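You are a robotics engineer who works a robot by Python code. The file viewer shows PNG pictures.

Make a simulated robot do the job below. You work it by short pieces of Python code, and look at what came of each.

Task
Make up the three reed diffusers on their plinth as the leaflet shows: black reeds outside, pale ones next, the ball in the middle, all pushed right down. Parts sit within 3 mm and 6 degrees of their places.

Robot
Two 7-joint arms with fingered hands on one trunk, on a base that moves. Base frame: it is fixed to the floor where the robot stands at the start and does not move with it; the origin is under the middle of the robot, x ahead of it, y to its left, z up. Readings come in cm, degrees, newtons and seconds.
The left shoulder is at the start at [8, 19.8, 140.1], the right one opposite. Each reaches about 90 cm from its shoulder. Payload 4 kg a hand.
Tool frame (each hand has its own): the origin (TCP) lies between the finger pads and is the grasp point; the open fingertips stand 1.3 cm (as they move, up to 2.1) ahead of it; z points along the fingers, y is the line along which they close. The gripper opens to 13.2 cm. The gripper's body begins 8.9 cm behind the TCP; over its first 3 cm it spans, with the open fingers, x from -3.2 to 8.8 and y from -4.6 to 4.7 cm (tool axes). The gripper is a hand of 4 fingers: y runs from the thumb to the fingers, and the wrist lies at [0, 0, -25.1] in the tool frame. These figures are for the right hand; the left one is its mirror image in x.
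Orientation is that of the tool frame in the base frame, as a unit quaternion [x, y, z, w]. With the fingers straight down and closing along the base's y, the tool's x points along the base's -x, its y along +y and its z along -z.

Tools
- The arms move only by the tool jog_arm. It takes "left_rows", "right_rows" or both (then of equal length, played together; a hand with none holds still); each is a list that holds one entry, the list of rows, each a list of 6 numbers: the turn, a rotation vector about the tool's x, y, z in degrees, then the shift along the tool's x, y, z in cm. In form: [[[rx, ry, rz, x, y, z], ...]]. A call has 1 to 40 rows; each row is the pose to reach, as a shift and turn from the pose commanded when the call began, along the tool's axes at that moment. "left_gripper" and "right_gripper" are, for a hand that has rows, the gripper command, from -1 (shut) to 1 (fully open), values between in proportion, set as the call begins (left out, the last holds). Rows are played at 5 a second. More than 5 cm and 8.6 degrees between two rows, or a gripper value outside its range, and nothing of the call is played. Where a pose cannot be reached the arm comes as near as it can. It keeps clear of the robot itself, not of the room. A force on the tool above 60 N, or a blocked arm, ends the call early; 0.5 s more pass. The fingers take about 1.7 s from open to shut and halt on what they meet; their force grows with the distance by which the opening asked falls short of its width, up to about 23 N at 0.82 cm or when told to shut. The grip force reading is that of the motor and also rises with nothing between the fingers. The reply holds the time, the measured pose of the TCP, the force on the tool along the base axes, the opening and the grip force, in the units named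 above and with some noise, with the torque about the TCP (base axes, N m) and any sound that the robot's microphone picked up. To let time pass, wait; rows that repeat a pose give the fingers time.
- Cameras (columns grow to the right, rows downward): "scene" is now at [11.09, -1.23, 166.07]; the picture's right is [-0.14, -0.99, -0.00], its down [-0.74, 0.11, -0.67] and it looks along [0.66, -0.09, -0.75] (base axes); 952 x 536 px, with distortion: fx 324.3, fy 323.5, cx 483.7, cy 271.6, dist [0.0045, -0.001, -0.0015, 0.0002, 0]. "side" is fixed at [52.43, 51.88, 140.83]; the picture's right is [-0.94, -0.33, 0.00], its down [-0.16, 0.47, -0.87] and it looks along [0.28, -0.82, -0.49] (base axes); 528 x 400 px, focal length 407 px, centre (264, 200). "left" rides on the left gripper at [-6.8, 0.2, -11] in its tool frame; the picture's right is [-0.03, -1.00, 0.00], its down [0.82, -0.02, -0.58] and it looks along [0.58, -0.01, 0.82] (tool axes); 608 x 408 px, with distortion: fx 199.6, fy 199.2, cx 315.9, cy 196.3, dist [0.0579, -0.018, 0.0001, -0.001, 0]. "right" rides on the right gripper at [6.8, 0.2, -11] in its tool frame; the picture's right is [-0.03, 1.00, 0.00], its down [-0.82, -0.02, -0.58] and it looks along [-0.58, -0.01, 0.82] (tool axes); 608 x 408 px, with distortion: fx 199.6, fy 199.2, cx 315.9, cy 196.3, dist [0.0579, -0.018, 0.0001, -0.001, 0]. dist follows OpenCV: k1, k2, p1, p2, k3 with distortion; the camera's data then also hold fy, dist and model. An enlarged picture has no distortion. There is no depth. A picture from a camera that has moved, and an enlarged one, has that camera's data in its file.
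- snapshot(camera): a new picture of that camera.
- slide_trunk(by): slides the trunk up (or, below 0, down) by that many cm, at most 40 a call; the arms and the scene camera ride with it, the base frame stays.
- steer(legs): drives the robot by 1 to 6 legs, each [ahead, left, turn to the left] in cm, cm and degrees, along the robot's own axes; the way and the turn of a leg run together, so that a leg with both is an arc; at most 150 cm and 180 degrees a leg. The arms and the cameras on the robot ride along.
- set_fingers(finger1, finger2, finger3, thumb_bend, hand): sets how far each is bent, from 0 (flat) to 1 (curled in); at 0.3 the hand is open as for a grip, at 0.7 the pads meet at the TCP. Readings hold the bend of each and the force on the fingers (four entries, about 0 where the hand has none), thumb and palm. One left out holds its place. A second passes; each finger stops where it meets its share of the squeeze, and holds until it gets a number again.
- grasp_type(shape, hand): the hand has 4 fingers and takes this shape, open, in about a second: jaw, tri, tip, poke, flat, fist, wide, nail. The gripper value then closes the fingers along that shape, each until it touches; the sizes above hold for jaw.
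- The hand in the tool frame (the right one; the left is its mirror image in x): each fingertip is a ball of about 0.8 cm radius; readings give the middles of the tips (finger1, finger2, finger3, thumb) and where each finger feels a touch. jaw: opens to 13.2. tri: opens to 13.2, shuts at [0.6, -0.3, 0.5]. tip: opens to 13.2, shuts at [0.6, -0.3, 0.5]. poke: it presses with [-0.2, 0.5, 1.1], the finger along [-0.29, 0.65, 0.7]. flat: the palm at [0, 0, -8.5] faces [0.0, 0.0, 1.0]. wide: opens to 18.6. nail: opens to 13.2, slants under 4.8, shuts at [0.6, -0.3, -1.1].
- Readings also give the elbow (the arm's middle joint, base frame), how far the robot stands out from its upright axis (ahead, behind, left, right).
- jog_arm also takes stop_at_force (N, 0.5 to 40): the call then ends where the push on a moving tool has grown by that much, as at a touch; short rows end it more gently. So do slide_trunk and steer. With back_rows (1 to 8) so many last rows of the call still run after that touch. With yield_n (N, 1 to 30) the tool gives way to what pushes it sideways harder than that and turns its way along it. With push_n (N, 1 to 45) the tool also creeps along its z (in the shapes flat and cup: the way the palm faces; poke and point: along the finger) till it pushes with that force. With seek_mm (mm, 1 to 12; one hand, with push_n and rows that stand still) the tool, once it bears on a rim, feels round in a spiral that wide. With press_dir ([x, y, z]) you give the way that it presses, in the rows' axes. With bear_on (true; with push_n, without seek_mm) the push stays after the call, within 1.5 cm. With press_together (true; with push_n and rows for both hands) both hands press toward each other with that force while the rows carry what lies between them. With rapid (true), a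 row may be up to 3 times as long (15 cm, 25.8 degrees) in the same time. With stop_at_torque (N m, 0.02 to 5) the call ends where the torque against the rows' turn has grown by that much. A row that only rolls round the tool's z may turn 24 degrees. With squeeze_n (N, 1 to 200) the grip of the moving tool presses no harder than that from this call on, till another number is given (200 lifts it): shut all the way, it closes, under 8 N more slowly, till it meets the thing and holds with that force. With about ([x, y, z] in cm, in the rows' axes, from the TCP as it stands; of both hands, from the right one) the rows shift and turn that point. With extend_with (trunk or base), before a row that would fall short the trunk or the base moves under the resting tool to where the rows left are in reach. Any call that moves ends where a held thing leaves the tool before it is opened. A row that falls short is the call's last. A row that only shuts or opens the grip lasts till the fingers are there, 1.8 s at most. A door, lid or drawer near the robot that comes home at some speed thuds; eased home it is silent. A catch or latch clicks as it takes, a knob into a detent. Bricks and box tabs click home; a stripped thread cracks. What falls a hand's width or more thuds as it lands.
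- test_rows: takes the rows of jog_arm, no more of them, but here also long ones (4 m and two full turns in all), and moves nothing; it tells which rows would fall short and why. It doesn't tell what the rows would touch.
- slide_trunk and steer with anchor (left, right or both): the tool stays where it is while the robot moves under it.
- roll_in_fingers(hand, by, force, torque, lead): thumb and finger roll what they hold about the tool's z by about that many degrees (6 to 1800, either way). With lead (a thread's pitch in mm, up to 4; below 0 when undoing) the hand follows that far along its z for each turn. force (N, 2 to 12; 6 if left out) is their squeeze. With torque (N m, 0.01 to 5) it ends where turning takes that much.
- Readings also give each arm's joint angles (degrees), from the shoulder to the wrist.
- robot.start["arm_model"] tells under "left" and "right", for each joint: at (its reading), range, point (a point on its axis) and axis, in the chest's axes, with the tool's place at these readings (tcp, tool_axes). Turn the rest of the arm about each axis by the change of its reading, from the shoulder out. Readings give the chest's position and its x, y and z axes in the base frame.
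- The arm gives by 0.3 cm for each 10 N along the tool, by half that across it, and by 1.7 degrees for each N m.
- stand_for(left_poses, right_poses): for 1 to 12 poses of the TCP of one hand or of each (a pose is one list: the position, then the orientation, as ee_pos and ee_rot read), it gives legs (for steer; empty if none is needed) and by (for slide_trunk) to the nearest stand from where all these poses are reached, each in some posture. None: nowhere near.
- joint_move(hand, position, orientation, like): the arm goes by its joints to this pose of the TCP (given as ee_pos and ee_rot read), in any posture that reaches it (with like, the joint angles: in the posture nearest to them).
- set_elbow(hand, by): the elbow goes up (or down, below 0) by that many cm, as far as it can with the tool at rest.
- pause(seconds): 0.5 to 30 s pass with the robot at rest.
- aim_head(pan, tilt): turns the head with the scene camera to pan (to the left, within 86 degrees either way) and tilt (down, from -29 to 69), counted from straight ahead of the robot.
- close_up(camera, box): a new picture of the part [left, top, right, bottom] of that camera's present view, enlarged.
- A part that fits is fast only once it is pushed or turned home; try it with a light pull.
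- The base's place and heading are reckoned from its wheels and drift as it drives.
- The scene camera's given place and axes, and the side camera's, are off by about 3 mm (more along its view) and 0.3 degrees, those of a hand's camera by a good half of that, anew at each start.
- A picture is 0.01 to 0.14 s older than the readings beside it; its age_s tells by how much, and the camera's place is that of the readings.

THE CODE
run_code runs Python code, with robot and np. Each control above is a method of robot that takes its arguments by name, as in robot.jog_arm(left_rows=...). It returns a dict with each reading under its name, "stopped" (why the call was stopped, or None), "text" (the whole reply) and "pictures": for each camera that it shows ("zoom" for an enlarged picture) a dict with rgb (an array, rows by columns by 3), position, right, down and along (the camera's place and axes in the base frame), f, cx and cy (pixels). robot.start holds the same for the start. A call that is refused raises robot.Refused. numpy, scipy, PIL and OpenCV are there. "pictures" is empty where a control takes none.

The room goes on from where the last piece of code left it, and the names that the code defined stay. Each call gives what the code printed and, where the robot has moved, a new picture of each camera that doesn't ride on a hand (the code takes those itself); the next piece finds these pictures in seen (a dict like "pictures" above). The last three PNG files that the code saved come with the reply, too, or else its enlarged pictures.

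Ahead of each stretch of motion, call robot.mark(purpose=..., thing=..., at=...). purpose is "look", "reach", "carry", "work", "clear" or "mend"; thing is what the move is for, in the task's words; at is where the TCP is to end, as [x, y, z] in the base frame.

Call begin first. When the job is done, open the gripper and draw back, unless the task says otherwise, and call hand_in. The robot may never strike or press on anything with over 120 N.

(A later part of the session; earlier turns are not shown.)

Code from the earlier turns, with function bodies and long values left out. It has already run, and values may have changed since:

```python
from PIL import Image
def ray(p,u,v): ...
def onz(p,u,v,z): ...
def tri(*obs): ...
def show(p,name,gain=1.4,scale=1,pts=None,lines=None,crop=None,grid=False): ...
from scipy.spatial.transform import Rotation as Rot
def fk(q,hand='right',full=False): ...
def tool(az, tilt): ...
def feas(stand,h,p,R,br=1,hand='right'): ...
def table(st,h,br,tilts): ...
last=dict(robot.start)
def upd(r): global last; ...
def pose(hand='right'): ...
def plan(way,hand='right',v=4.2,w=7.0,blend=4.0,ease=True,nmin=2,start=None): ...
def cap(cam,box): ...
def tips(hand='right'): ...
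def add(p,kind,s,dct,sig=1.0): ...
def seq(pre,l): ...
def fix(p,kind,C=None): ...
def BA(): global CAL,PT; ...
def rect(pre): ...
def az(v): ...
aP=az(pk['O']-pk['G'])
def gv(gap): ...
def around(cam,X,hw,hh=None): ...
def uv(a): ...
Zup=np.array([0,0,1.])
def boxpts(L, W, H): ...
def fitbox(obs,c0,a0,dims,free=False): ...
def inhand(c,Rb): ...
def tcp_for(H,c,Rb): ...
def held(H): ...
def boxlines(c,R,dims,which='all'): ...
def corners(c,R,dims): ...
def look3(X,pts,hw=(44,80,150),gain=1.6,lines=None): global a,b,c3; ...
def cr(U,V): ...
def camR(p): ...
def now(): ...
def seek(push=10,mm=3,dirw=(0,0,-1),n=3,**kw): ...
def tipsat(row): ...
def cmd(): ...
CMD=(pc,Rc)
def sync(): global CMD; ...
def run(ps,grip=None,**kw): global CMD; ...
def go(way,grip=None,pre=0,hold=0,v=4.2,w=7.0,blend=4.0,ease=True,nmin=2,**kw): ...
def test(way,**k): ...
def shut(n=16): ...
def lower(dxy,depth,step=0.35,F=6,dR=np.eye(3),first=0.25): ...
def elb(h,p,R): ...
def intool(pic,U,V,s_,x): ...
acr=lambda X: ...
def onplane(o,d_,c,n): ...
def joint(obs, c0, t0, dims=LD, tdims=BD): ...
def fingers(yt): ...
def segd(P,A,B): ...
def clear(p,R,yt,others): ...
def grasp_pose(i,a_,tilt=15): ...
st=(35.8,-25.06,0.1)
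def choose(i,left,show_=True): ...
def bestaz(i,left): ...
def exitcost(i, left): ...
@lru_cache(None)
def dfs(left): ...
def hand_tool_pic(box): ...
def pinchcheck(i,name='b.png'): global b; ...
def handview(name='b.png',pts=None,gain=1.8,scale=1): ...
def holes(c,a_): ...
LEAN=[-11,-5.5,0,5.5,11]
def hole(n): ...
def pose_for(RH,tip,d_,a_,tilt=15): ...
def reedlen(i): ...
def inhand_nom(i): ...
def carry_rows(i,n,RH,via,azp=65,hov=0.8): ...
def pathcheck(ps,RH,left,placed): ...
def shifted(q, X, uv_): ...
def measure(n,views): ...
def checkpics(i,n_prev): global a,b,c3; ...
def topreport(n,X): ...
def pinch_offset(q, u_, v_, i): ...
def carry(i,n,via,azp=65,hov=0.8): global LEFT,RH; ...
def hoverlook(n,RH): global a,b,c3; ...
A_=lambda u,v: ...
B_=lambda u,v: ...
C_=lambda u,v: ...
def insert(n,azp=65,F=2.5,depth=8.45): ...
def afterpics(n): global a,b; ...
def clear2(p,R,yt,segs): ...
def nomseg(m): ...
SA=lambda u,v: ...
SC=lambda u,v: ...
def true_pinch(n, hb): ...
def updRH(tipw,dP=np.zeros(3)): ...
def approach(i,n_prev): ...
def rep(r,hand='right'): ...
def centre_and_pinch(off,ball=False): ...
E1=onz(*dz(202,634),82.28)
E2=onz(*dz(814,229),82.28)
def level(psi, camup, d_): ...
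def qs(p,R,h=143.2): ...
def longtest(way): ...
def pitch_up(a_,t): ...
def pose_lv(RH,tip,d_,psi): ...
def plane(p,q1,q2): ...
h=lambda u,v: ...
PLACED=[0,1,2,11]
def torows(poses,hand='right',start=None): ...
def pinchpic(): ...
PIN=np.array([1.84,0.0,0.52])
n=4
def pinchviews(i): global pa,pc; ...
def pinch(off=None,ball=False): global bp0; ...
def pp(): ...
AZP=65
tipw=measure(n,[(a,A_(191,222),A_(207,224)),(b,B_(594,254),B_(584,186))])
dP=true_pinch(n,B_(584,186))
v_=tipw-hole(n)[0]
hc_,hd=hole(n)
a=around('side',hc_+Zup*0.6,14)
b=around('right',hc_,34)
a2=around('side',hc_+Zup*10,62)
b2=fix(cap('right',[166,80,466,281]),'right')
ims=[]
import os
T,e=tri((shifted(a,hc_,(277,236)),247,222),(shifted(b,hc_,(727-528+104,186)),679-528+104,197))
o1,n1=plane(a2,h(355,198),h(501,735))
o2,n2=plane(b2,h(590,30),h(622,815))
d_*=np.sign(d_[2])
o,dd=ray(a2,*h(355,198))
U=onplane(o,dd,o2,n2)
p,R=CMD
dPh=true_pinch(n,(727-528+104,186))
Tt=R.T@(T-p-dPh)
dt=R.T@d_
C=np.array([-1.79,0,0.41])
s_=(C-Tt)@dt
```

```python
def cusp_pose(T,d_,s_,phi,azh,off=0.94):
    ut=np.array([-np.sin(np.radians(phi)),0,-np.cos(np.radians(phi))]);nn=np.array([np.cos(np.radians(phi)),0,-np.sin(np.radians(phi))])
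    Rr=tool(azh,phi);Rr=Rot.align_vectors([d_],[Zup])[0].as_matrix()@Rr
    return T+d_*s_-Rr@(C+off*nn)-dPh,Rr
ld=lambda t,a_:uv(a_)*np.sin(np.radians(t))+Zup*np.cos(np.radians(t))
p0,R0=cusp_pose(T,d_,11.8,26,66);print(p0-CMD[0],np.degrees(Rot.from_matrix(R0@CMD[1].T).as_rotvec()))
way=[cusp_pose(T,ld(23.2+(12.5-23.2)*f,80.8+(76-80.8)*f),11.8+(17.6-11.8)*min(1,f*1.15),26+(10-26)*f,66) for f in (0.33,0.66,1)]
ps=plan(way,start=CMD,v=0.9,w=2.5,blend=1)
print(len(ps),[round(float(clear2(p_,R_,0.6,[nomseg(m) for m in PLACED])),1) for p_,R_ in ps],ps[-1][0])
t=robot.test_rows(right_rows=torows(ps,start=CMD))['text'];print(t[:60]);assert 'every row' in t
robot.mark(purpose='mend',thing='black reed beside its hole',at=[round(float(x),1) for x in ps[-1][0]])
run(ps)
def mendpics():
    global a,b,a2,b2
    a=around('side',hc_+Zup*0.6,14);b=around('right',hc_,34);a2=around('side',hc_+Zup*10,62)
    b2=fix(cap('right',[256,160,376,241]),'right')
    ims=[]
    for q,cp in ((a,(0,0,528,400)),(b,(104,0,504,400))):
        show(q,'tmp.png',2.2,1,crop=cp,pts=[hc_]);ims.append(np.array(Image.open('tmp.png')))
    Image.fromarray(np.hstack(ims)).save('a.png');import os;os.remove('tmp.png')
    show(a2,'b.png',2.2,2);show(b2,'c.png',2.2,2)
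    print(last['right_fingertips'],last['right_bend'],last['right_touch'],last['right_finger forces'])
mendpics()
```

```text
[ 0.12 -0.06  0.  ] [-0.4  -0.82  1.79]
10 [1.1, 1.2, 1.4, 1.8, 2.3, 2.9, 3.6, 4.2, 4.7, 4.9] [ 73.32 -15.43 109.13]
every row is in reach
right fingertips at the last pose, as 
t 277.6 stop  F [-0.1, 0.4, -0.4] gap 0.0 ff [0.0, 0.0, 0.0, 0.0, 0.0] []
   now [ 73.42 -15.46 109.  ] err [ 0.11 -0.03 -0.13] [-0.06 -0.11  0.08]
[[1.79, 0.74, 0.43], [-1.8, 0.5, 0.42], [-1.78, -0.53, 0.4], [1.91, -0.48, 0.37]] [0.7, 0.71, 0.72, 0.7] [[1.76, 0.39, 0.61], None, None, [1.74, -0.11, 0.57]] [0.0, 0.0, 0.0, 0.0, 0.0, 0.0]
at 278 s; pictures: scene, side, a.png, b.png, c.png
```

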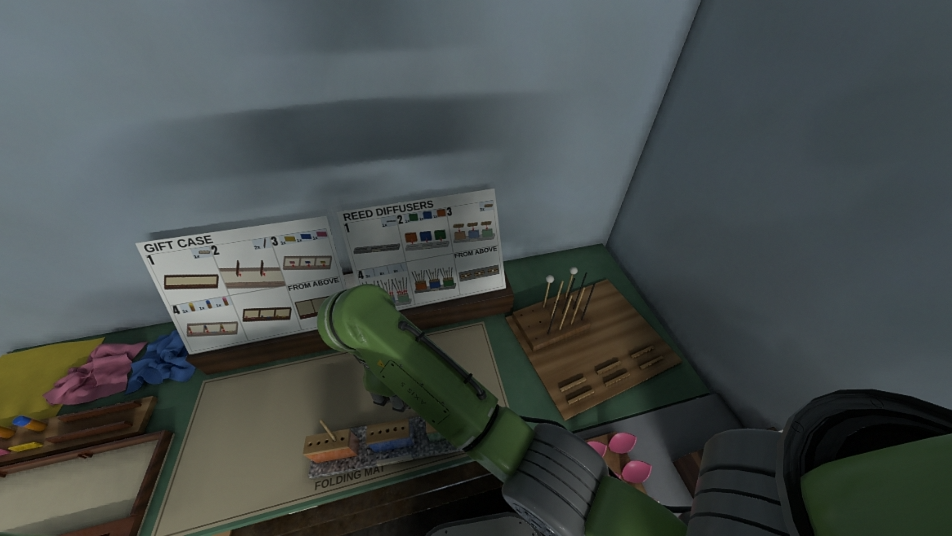

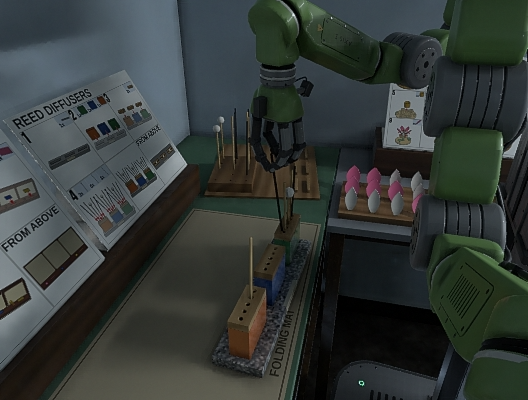

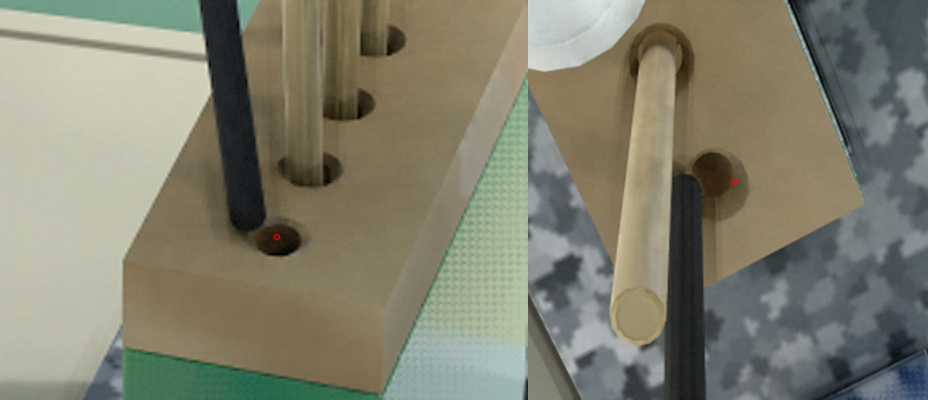

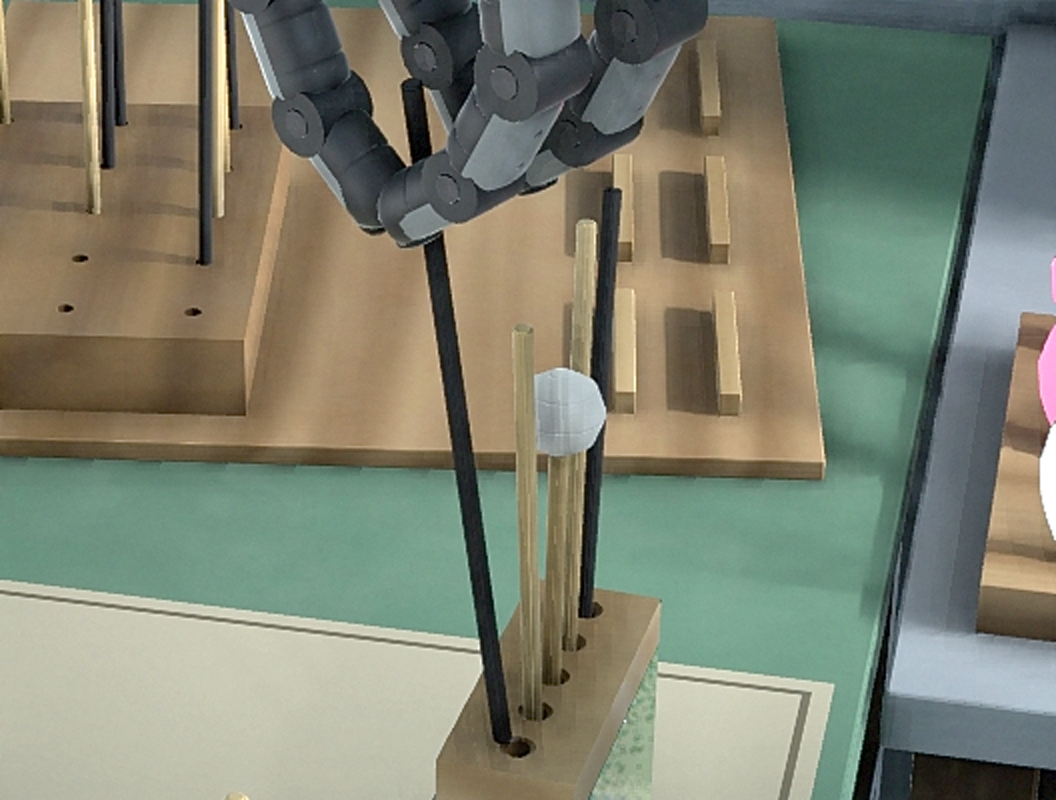

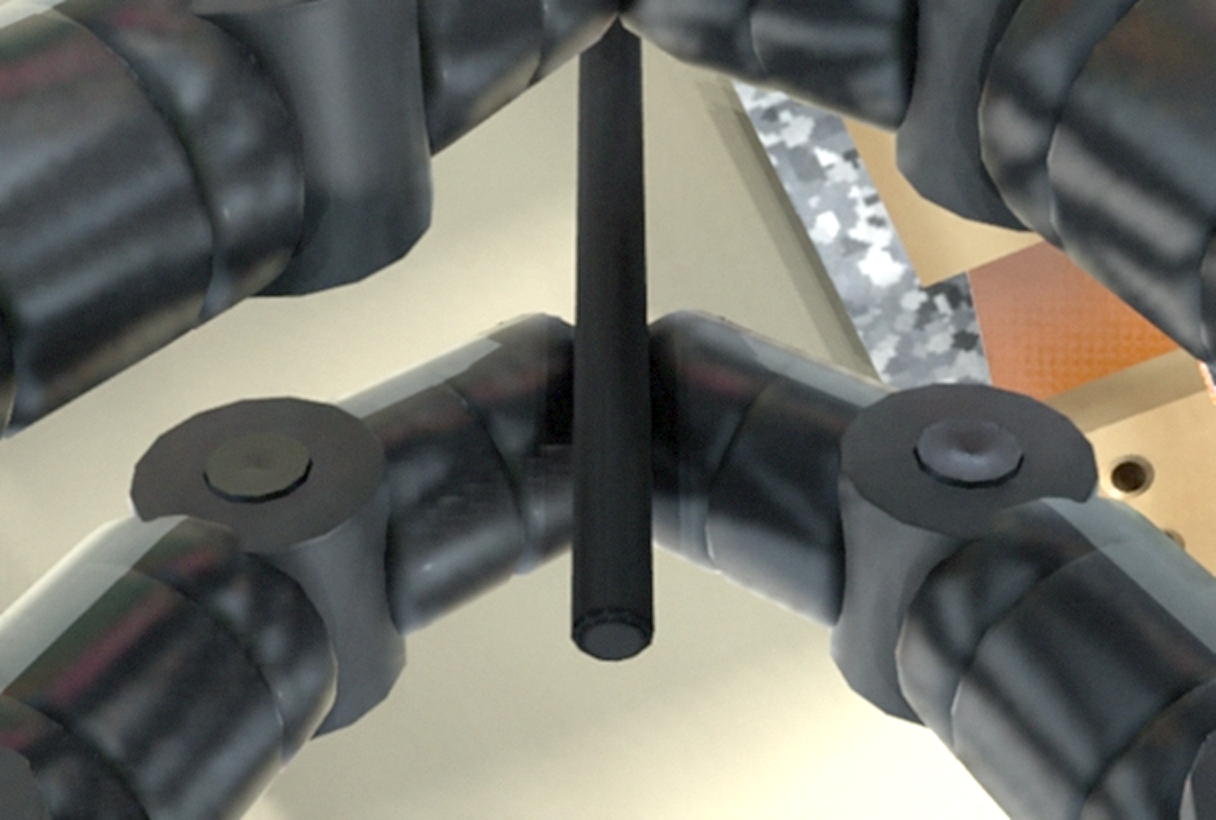

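```python
bq0=cap('right',[296,180,336,230]) if False else None
def idlepic(): return cap('right',[271,180,361,240])
q0=idlepic()
r=upd(robot.set_fingers(finger2=0.70,finger3=0.70,hand='right'));rep(r)
q1=idlepic()
def side2(qs,name='c.png'):
    ims=[]
    for z in qs:
        show(z,'tmp.png',2.6,1.5,crop=(154,0,454,400));ims.append(np.array(Image.open('tmp.png')))
    Image.fromarray(np.hstack(ims)).save(name);import os;os.remove('tmp.png')
side2([q0,q1]);print(q0['f'],r['right_fingertips'],r['right_bend'],r.get('right_touch'))
```

```text
t 278.5 stop  F [-0.4, 0.1, 0.3] gap 0.0 ff [0.1, 0.0, 0.1, 0.0, 0.1] []
1353.1 [[1.79, 0.74, 0.43], [-1.86, 0.82, 0.48], [-1.85, -0.76, 0.53], [1.91, -0.48, 0.37]] [0.7, 0.7, 0.7, 0.7] None
at 279 s; pictures: scene, side, c.png
```

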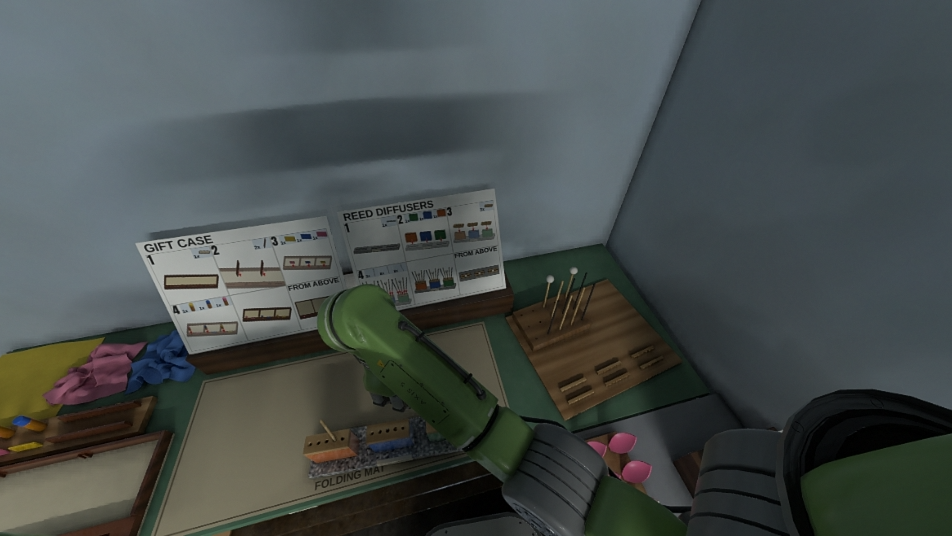

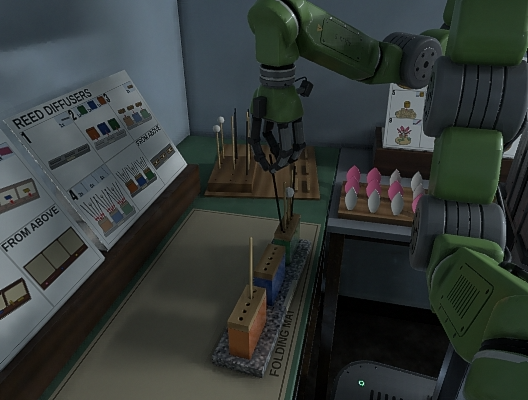

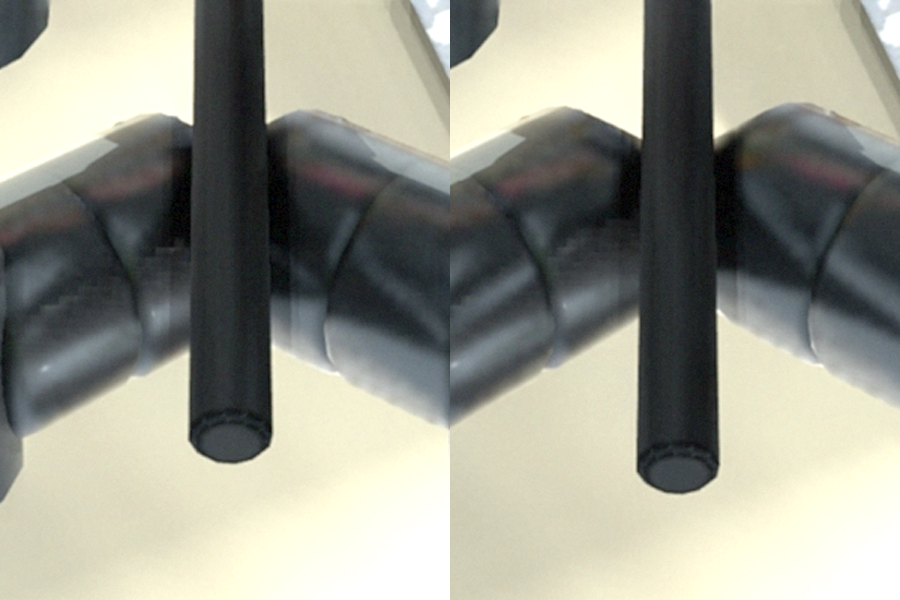

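```python
r=upd(robot.set_fingers(finger2=0.6915,finger3=0.6915,hand='right'));rep(r)
q2=idlepic()
side2([q1,q2]);print(r['right_fingertips'],r['right_bend'],r.get('right_touch'))
```

```text
t 279.4 stop  F [0.3, -0.2, -0.7] gap 0.0 ff [0.1, 0.0, 0.1, 0.0, 0.1] []
[[1.79, 0.74, 0.43], [-1.75, 0.86, 0.45], [-1.79, -0.93, 0.57], [1.91, -0.48, 0.37]] [0.7, 0.69, 0.69, 0.7] None
at 279 s; pictures: scene, side, c.png
```

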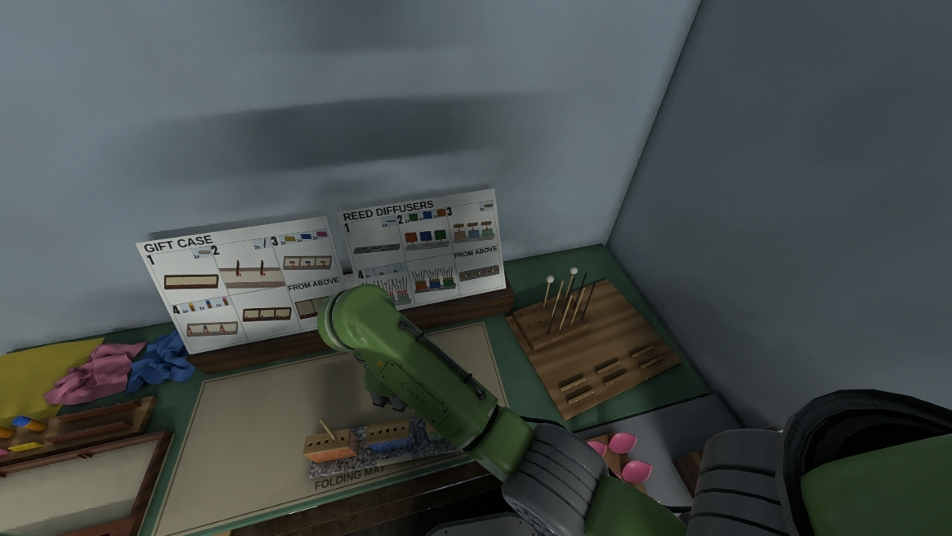

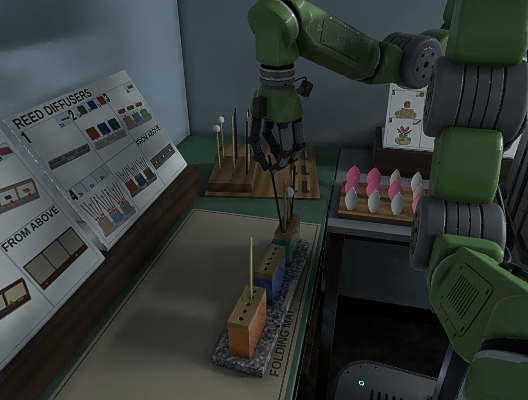

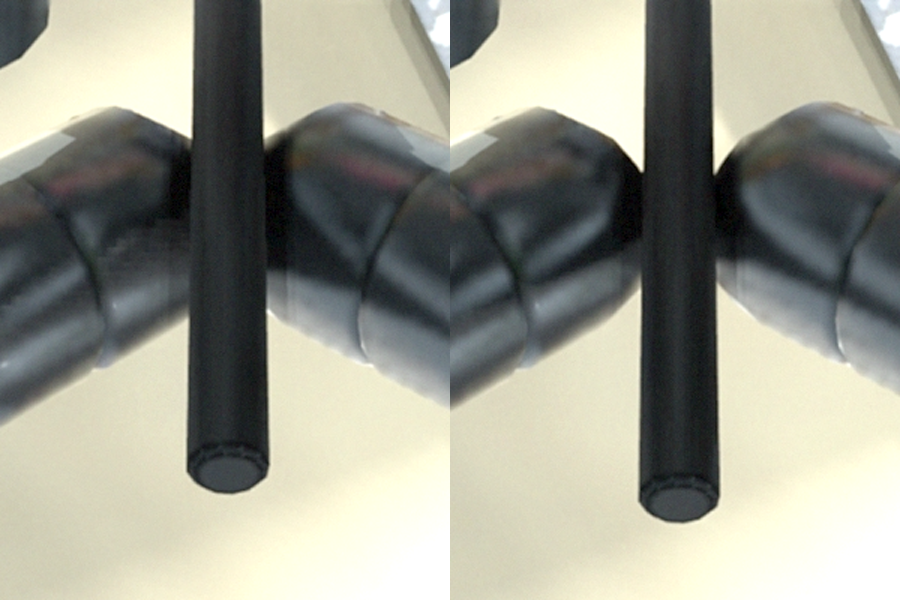

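```python
r=upd(robot.set_fingers(finger2=0.689,finger3=0.689,hand='right'));rep(r)
q3=idlepic()
r=upd(robot.set_fingers(finger2=0.6975,finger3=0.6975,hand='right'));rep(r)
q4=idlepic()
mendpics()
side2([q2,q3,q4]);print(r['right_fingertips'],r['right_bend'],r.get('right_touch'))
```

```text
t 280.3 stop  F [0.0, -0.9, -0.1] gap 0.0 ff [0.0, 0.0, 0.0, 0.0, 0.0] ['heard: thud']
t 281.7 stop  F [0.4, -0.2, 0.2] gap 0.0 ff [0.0, 0.1, 0.0, 0.0, 0.1] []
[[1.79, 0.74, 0.43], [-1.7, 0.87, 0.45], [-1.81, -0.9, 0.52], [1.91, -0.48, 0.37]] [0.7, 0.69, 0.69, 0.7] [[1.76, 0.39, 0.61], None, None, [1.74, -0.11, 0.57]] [0.0, 0.1, 0.0, 0.0, 0.1, 0.0]
[[1.79, 0.74, 0.43], [-1.7, 0.87, 0.45], [-1.81, -0.9, 0.52], [1.91, -0.48, 0.37]] [0.7, 0.69, 0.69, 0.7] None
at 283 s; pictures: scene, side, a.png, b.png, c.png
```

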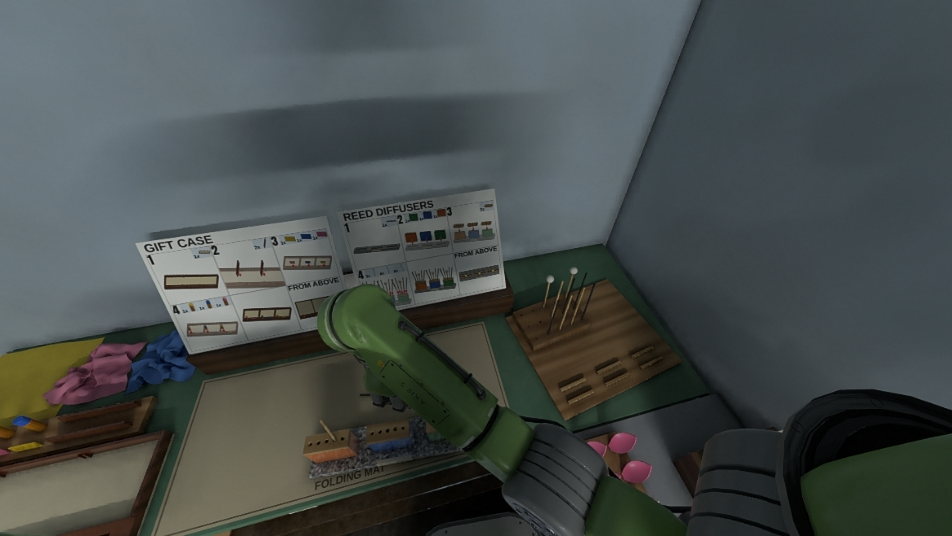

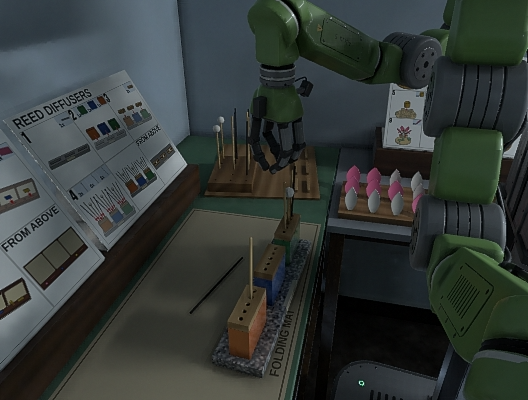

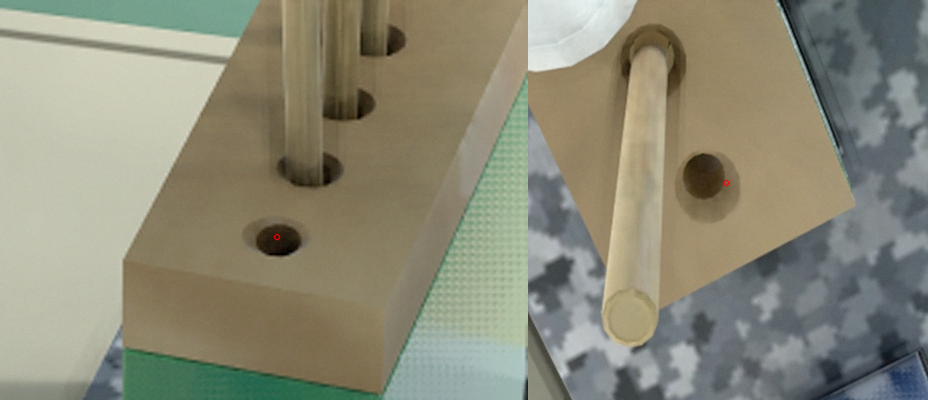

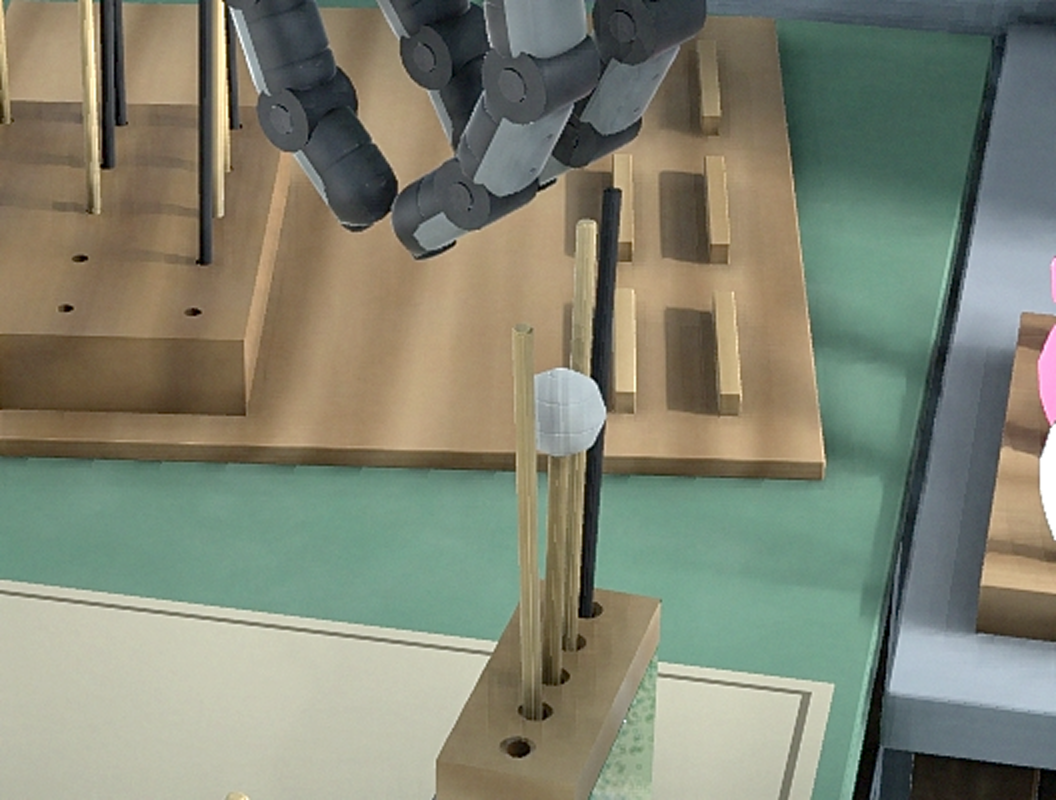

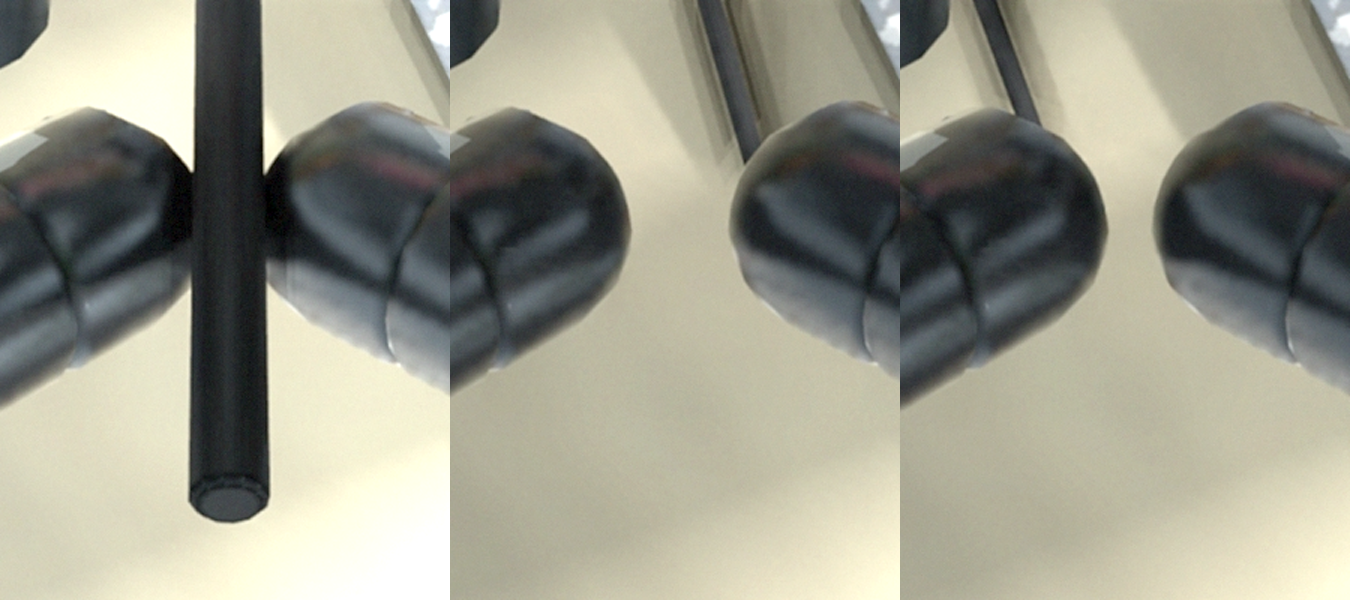

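```python
import linecache
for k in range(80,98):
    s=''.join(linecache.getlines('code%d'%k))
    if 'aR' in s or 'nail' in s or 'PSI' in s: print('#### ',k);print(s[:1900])
a=fix(cap('side',[150,220,310,341]),'side');show(a,'a.png',2.0,2)
b=fix(robot.snapshot(camera='right')['pictures']['right'],'right');show(b,'b.png',1.8,2)
```

```text
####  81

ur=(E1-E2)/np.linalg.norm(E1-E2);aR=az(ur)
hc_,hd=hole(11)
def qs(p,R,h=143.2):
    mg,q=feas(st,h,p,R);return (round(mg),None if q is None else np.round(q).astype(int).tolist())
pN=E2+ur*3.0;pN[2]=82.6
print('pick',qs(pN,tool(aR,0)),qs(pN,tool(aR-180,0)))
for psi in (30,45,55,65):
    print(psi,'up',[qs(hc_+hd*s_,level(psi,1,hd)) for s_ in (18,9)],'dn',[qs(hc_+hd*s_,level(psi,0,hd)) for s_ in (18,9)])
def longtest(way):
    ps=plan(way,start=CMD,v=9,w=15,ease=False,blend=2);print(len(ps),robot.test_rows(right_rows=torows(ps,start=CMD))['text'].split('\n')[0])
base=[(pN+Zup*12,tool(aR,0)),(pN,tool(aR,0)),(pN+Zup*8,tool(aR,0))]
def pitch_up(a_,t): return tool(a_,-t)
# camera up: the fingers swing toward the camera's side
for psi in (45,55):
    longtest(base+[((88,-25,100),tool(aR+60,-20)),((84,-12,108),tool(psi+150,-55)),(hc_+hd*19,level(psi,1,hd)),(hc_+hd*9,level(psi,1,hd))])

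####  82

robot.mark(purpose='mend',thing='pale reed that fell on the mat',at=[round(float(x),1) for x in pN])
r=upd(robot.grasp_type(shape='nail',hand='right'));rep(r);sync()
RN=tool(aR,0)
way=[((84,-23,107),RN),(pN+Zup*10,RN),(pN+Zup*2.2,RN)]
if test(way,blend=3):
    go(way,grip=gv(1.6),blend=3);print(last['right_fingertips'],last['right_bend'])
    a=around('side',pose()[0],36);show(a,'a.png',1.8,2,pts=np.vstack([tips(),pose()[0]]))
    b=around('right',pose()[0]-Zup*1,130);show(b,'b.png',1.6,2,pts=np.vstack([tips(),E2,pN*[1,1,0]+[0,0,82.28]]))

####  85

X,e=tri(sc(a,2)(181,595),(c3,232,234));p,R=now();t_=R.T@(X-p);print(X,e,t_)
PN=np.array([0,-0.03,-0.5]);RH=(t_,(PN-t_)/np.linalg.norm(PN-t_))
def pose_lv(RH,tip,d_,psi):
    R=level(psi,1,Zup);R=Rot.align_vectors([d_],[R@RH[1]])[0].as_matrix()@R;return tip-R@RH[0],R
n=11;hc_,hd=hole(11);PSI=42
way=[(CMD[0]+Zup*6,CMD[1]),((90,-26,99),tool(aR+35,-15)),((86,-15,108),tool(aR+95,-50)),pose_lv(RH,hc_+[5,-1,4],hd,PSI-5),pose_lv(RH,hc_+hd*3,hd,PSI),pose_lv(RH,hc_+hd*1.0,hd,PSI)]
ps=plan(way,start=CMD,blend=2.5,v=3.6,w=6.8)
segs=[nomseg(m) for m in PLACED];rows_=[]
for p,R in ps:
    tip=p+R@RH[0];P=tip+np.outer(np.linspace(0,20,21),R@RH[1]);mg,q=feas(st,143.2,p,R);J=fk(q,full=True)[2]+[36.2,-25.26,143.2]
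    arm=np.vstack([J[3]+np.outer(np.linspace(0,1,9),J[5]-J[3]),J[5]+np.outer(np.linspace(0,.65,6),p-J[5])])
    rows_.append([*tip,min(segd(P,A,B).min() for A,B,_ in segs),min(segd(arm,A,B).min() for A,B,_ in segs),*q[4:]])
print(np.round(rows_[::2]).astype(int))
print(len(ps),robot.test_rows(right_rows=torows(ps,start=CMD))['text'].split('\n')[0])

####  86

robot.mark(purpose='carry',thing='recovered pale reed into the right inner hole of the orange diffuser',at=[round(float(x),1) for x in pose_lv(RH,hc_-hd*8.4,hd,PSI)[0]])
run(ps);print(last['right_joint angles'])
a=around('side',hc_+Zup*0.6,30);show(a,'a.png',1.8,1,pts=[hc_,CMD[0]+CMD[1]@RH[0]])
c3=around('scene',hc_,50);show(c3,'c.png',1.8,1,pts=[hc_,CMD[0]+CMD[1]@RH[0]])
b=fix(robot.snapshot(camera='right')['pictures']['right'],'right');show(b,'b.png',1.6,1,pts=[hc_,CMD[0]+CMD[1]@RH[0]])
at 283 s; pictures: a.png, b.png
```

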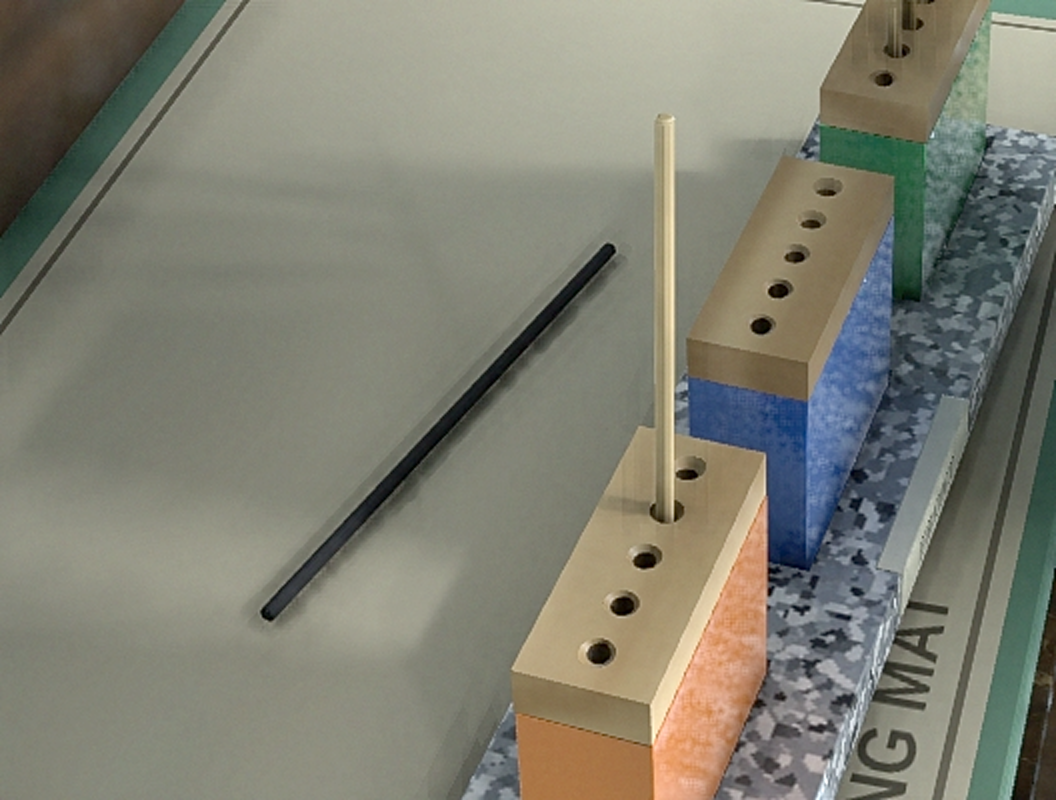

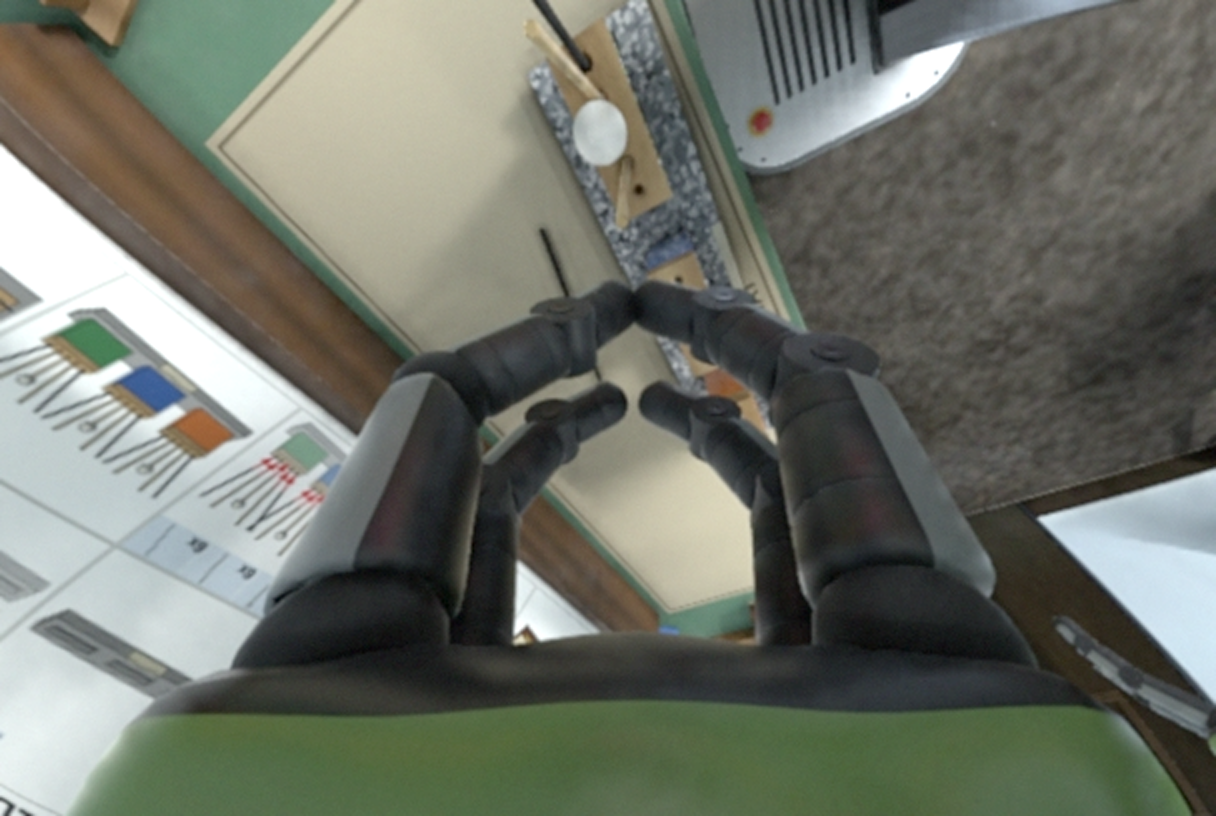

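```python
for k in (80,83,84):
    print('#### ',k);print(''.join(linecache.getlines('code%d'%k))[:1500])
print(E1,E2)
F2=onz(a,*h(611,249),82.28);F1=onz(a,*h(267,613),82.28);print(F1,F2,np.linalg.norm(F1-F2),az(F1-F2))
print(tri((a,*h(611,249)),(b,*h(542,230))))
```

```text
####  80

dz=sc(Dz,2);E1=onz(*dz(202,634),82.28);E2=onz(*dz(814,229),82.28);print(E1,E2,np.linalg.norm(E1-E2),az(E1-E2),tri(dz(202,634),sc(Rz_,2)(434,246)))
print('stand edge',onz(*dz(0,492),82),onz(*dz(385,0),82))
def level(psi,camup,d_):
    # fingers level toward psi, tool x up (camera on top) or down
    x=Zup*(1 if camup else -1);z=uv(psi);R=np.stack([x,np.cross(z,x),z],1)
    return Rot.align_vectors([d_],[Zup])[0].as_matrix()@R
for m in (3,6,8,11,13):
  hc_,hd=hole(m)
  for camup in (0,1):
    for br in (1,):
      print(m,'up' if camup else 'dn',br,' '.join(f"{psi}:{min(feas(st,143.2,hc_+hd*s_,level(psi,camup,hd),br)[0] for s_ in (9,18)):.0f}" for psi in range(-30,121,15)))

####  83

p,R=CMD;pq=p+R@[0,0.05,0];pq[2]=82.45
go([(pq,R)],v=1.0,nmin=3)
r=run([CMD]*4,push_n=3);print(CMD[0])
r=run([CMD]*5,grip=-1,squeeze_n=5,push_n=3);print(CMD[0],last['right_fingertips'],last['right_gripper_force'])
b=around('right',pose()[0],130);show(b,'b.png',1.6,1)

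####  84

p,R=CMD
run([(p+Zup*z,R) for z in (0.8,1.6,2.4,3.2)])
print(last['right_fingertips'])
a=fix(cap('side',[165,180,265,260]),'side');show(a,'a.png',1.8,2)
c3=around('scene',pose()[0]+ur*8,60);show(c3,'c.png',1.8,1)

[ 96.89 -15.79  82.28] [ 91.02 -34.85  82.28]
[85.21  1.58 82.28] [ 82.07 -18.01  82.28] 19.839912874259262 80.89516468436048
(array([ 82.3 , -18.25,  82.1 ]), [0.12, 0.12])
at 283 s; pictures: none, as the robot has not moved
```

```python
def table(n,pl,tilts=(15,25),deps=(8.45,7.0),azs=(20,30,40,50,65,80,95,110)):
    hc_,hd=hole(n);L_=16.15 if n%5==2 else 20-1.3
    segs=[]
    for m in pl:
        c_,d_=hole(m)
        if m%5 in(0,4):
            t=np.radians(13*np.sign(LEAN[m%5]));d_=uv(aP)*np.sin(t)+Zup*np.cos(t)
        segs.append((c_,c_+d_*(7.8 if m%5==2 else 11.6),m%5==2))
    for tl in tilts:
        ut=tool(0,tl).T@Zup;RHn=(PIN-ut*L_,ut)
        for dp in deps:
            out=[]
            for azp in azs:
                out.append('%d:%.1f'%(azp,min(clear2(*pose_for(RHn,hc_-hd*dd,hd,azp,tl),yt,segs) for yt in ((1.95,2.7) if n%5==2 else (0.9,1.5)) for dd in (dp,dp-.5,dp-1,dp-2))))
            print(n,'tilt',tl,'dep',dp,' '.join(out))
base_=[0,1,2,3,4,5,6,7,10,11]
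table(8,base_);table(9,base_+[8]);print();table(9,base_);table(8,base_+[9])
print();table(5,[0,1,2,3,4])
```

```text
8 tilt 15 dep 8.45 20:0.8 30:0.4 40:-0.1 50:-0.5 65:-0.6 80:-0.3 95:0.2 110:-0.4
8 tilt 15 dep 7.0 20:1.3 30:1.5 40:1.0 50:0.7 65:0.2 80:0.3 95:0.6 110:0.2
8 tilt 25 dep 8.45 20:0.9 30:0.6 40:0.2 50:-0.1 65:-0.3 80:-0.0 95:0.4 110:-0.1
8 tilt 25 dep 7.0 20:1.4 30:1.8 40:1.4 50:1.1 65:0.8 80:0.9 95:1.1 110:0.8
9 tilt 15 dep 8.45 20:-0.5 30:-0.3 40:-0.7 50:-0.9 65:-0.3 80:0.0 95:0.4 110:-0.1
9 tilt 15 dep 7.0 20:-0.6 30:-0.3 40:-0.1 50:0.0 65:-0.2 80:-0.0 95:0.4 110:-0.1
9 tilt 25 dep 8.45 20:-0.6 30:-0.3 40:-0.4 50:-0.4 65:-0.1 80:0.2 95:0.6 110:0.1
9 tilt 25 dep 7.0 20:-0.6 30:-0.3 40:-0.1 50:0.1 65:0.2 80:0.4 95:0.7 110:0.3

9 tilt 15 dep 8.45 20:-0.5 30:-0.3 40:-0.7 50:-0.9 65:-0.3 80:0.0 95:0.4 110:-0.1
9 tilt 15 dep 7.0 20:-0.6 30:-0.3 40:-0.1 50:0.0 65:-0.2 80:-0.0 95:0.4 110:-0.1
9 tilt 25 dep 8.45 20:-0.5 30:-0.3 40:-0.4 50:-0.4 65:-0.1 80:0.2 95:0.6 110:0.1
9 tilt 25 dep 7.0 20:-0.6 30:-0.3 40:-0.1 50:0.1 65:0.2 80:0.4 95:0.7 110:0.3
8 tilt 15 dep 8.45 20:0.2 30:0.4 40:-0.1 50:-0.5 65:-0.6 80:-0.6 95:-0.1 110:-0.5
8 tilt 15 dep 7.0 20:0.6 30:0.9 40:1.0 50:0.7 65:0.2 80:0.2 95:0.5 110:0.2
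8 tilt 25 dep 8.45 20:0.3 30:0.6 40:0.2 50:-0.1 65:-0.5 80:-0.6 95:-0.0 110:-0.6
8 tilt 25 dep 7.0 20:0.6 30:0.9 40:1.2 50:1.0 65:0.8 80:0.8 95:1.0 110:0.8

5 tilt 15 dep 8.45 20:-0.7 30:-0.5 40:-0.2 50:0.0 65:0.4 80:0.7 95:0.6 110:0.4
5 tilt 15 dep 7.0 20:-0.5 30:-0.3 40:-0.1 50:0.1 65:0.4 80:0.6 95:0.6 110:0.4
5 tilt 25 dep 8.45 20:-0.8 30:-0.6 40:-0.3 50:-0.0 65:0.3 80:0.6 95:0.6 110:0.4
5 tilt 25 dep 7.0 20:-0.5 30:-0.4 40:-0.2 50:0.1 65:0.4 80:0.6 95:0.6 110:0.4
at 283 s; pictures: none, as the robot has not moved
```

```python
E1,E2=F1,np.array([82.15,-18.05,82.28]);ur=(E1-E2)/np.linalg.norm(E1-E2);aR=az(ur);RN=tool(aR,0)
pN=E2+ur*3.0;pN[2]=82.6
segs=[nomseg(m) for m in PLACED]
def armclear(p,R):
    mg,q=feas(st,143.2,p,R);J=fk(q,full=True)[2]+[36.2,-25.26,143.2]
    arm=np.vstack([J[3]+np.outer(np.linspace(0,1,9),J[5]-J[3]),J[5]+np.outer(np.linspace(0,.65,6),p-J[5])])
    return round(mg),round(min(segd(arm,A,B).min() for A,B,_ in segs),1),J[3].round(),J[5].round(),np.round(q)
print(armclear(pN,RN),last['right_elbow'])
hc_,hd=hole(10)
for psi in (42,50,58): print(psi,[armclear(hc_+hd*s_,level(psi,1,hd)) for s_ in (18,8.5)])
way=[((80.5,-15.3,108.5),RN),(pN+Zup*14,RN),(pN+Zup*2.2,RN)]
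test(way,blend=3)
a=around('side',[78,-14,86],45);show(a,'a.png',2,2,pts=[pN+RN@np.array([x,y,-5]) for x in (-2.8,2.8) for y in (-6.5,6.5)]+[pN])
```

```text
(15, np.float64(7.8), array([ 59., -33., 115.]), array([ 83., -15., 108.]), array([-38.,  33., -11.,  61., 149., 100.,  16.])) [52.88, -35.89, 124.77]
42 [(36, np.float64(12.8), array([ 43., -47., 110.]), array([ 53., -19., 106.]), array([-71., -13.,   4.,  99.,  67.,  35.,  12.])), (35, np.float64(10.6), array([ 44., -43., 109.]), array([ 53., -17.,  97.]), array([-72.,  -3.,  -1.,  76.,  41.,  45.,  36.]))]
50 [(43, np.float64(11.9), array([ 42., -48., 110.]), array([ 56., -21., 106.]), array([-64., -17.,   9.,  97.,  51.,  20.,  36.])), (41, np.float64(10.8), array([ 44., -44., 110.]), array([ 56., -19.,  96.]), array([-66., -10.,   9.,  71.,  22.,  37.,  58.]))]
58 [(46, np.float64(10.0), array([ 42., -48., 110.]), array([ 59., -23., 105.]), array([-56., -20.,  14.,  93.,  -9.,  14.,  98.])), (49, np.float64(10.5), array([ 44., -44., 110.]), array([ 59., -21.,  96.]), array([-58., -12.,  14.,  67.,  -7.,  35.,  85.]))]
10 every row is in reach
at 283 s; pictures: scene, side, a.png
```

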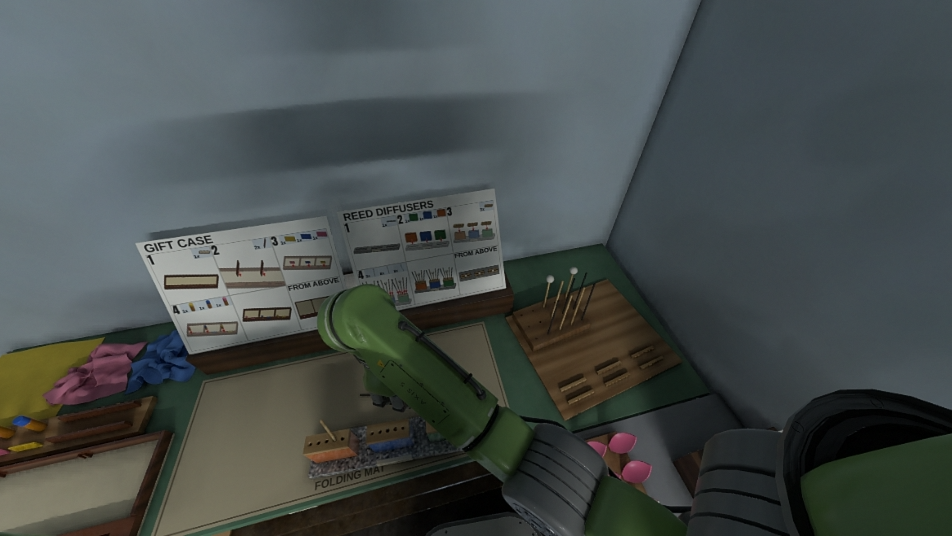

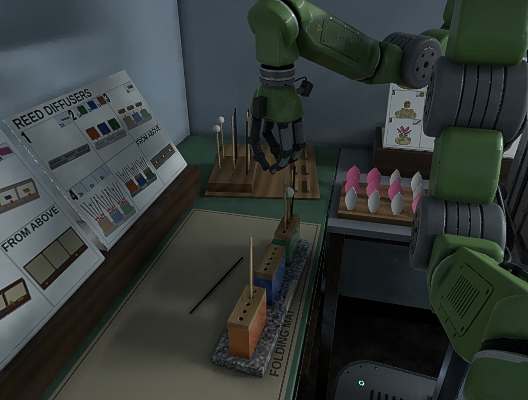

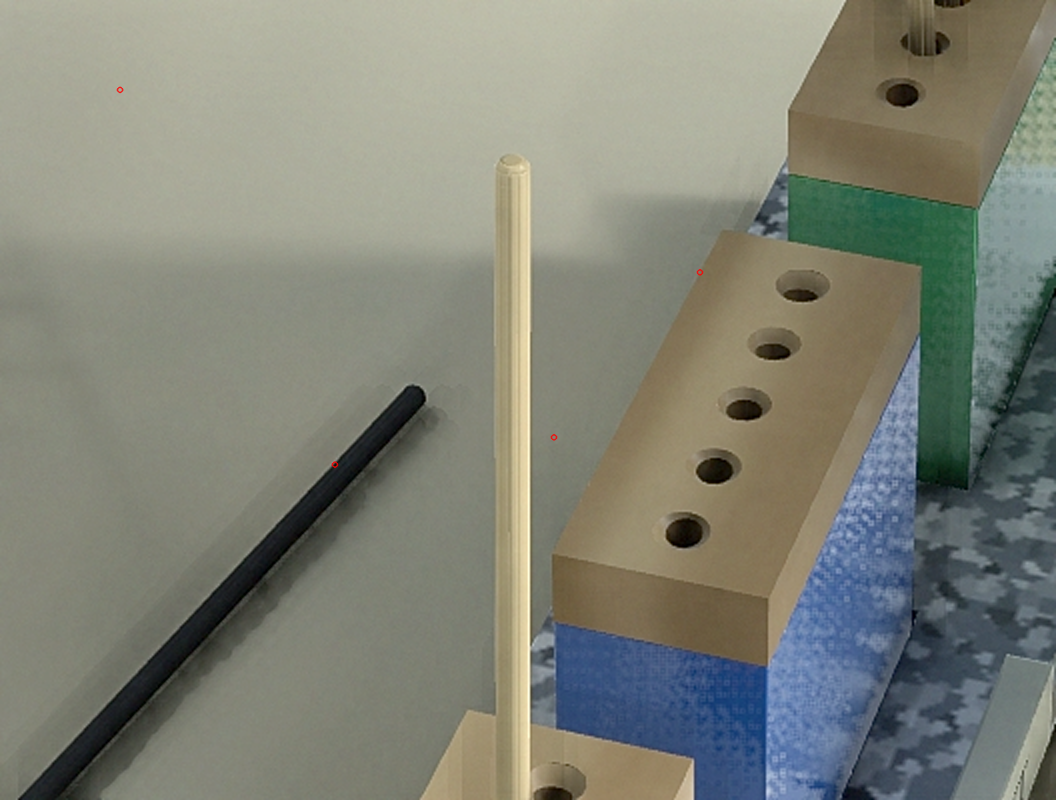

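```python
robot.mark(purpose='mend',thing='black reed that fell on the mat',at=[round(float(x),1) for x in pN])
r=upd(robot.grasp_type(shape='nail',hand='right'));rep(r);sync()
way=[((81,-15.3,109),RN),(pN+Zup*18,RN),(pN+Zup*4.5,RN)]
assert test(way,blend=3)
r=go(way,grip=gv(1.6),blend=3);print(last['right_fingertips'],last['right_elbow'])
el=np.array(last['right_elbow']);wr=CMD[0]-CMD[1][:,2]*25.1
print(min(segd(el+np.outer(np.linspace(0,1,20),wr-el),A,B).min() for A,B,_ in segs))
a=around('side',[76,-18,100],90);show(a,'a.png',1.8,2)
b=around('right',pose()[0]-Zup*2,130);show(b,'b.png',1.6,2,pts=np.vstack([E2,pN*[1,1,0]+[0,0,82.28],CMD[0]*[1,1,0]+[0,0,82.28]+ur*5]))
```

```text
t 284.1 stop  F [-0.2, -0.2, 0.1] gap 12.42 ff [0.0, 0.0, 0.0, 0.0, 0.1] []
10 every row is in reach
t 287.2 stop  F [0.8, -1.0, 0.3] gap 1.6 ff [0.1, 0.0, 0.0, 0.0, 0.1] []
   now [ 82.51 -15.05  87.05] err [-0.1   0.03 -0.05] [-0.11 -0.12 -0.04]
[[1.79, 1.65, -1.17], [-1.79, 1.48, -1.07], [-1.78, -1.62, -1.12], [1.8, -1.59, -1.06]] [58.94, -34.0, 117.93]
11.389520445050389
at 287 s; pictures: scene, side, a.png, b.png
```

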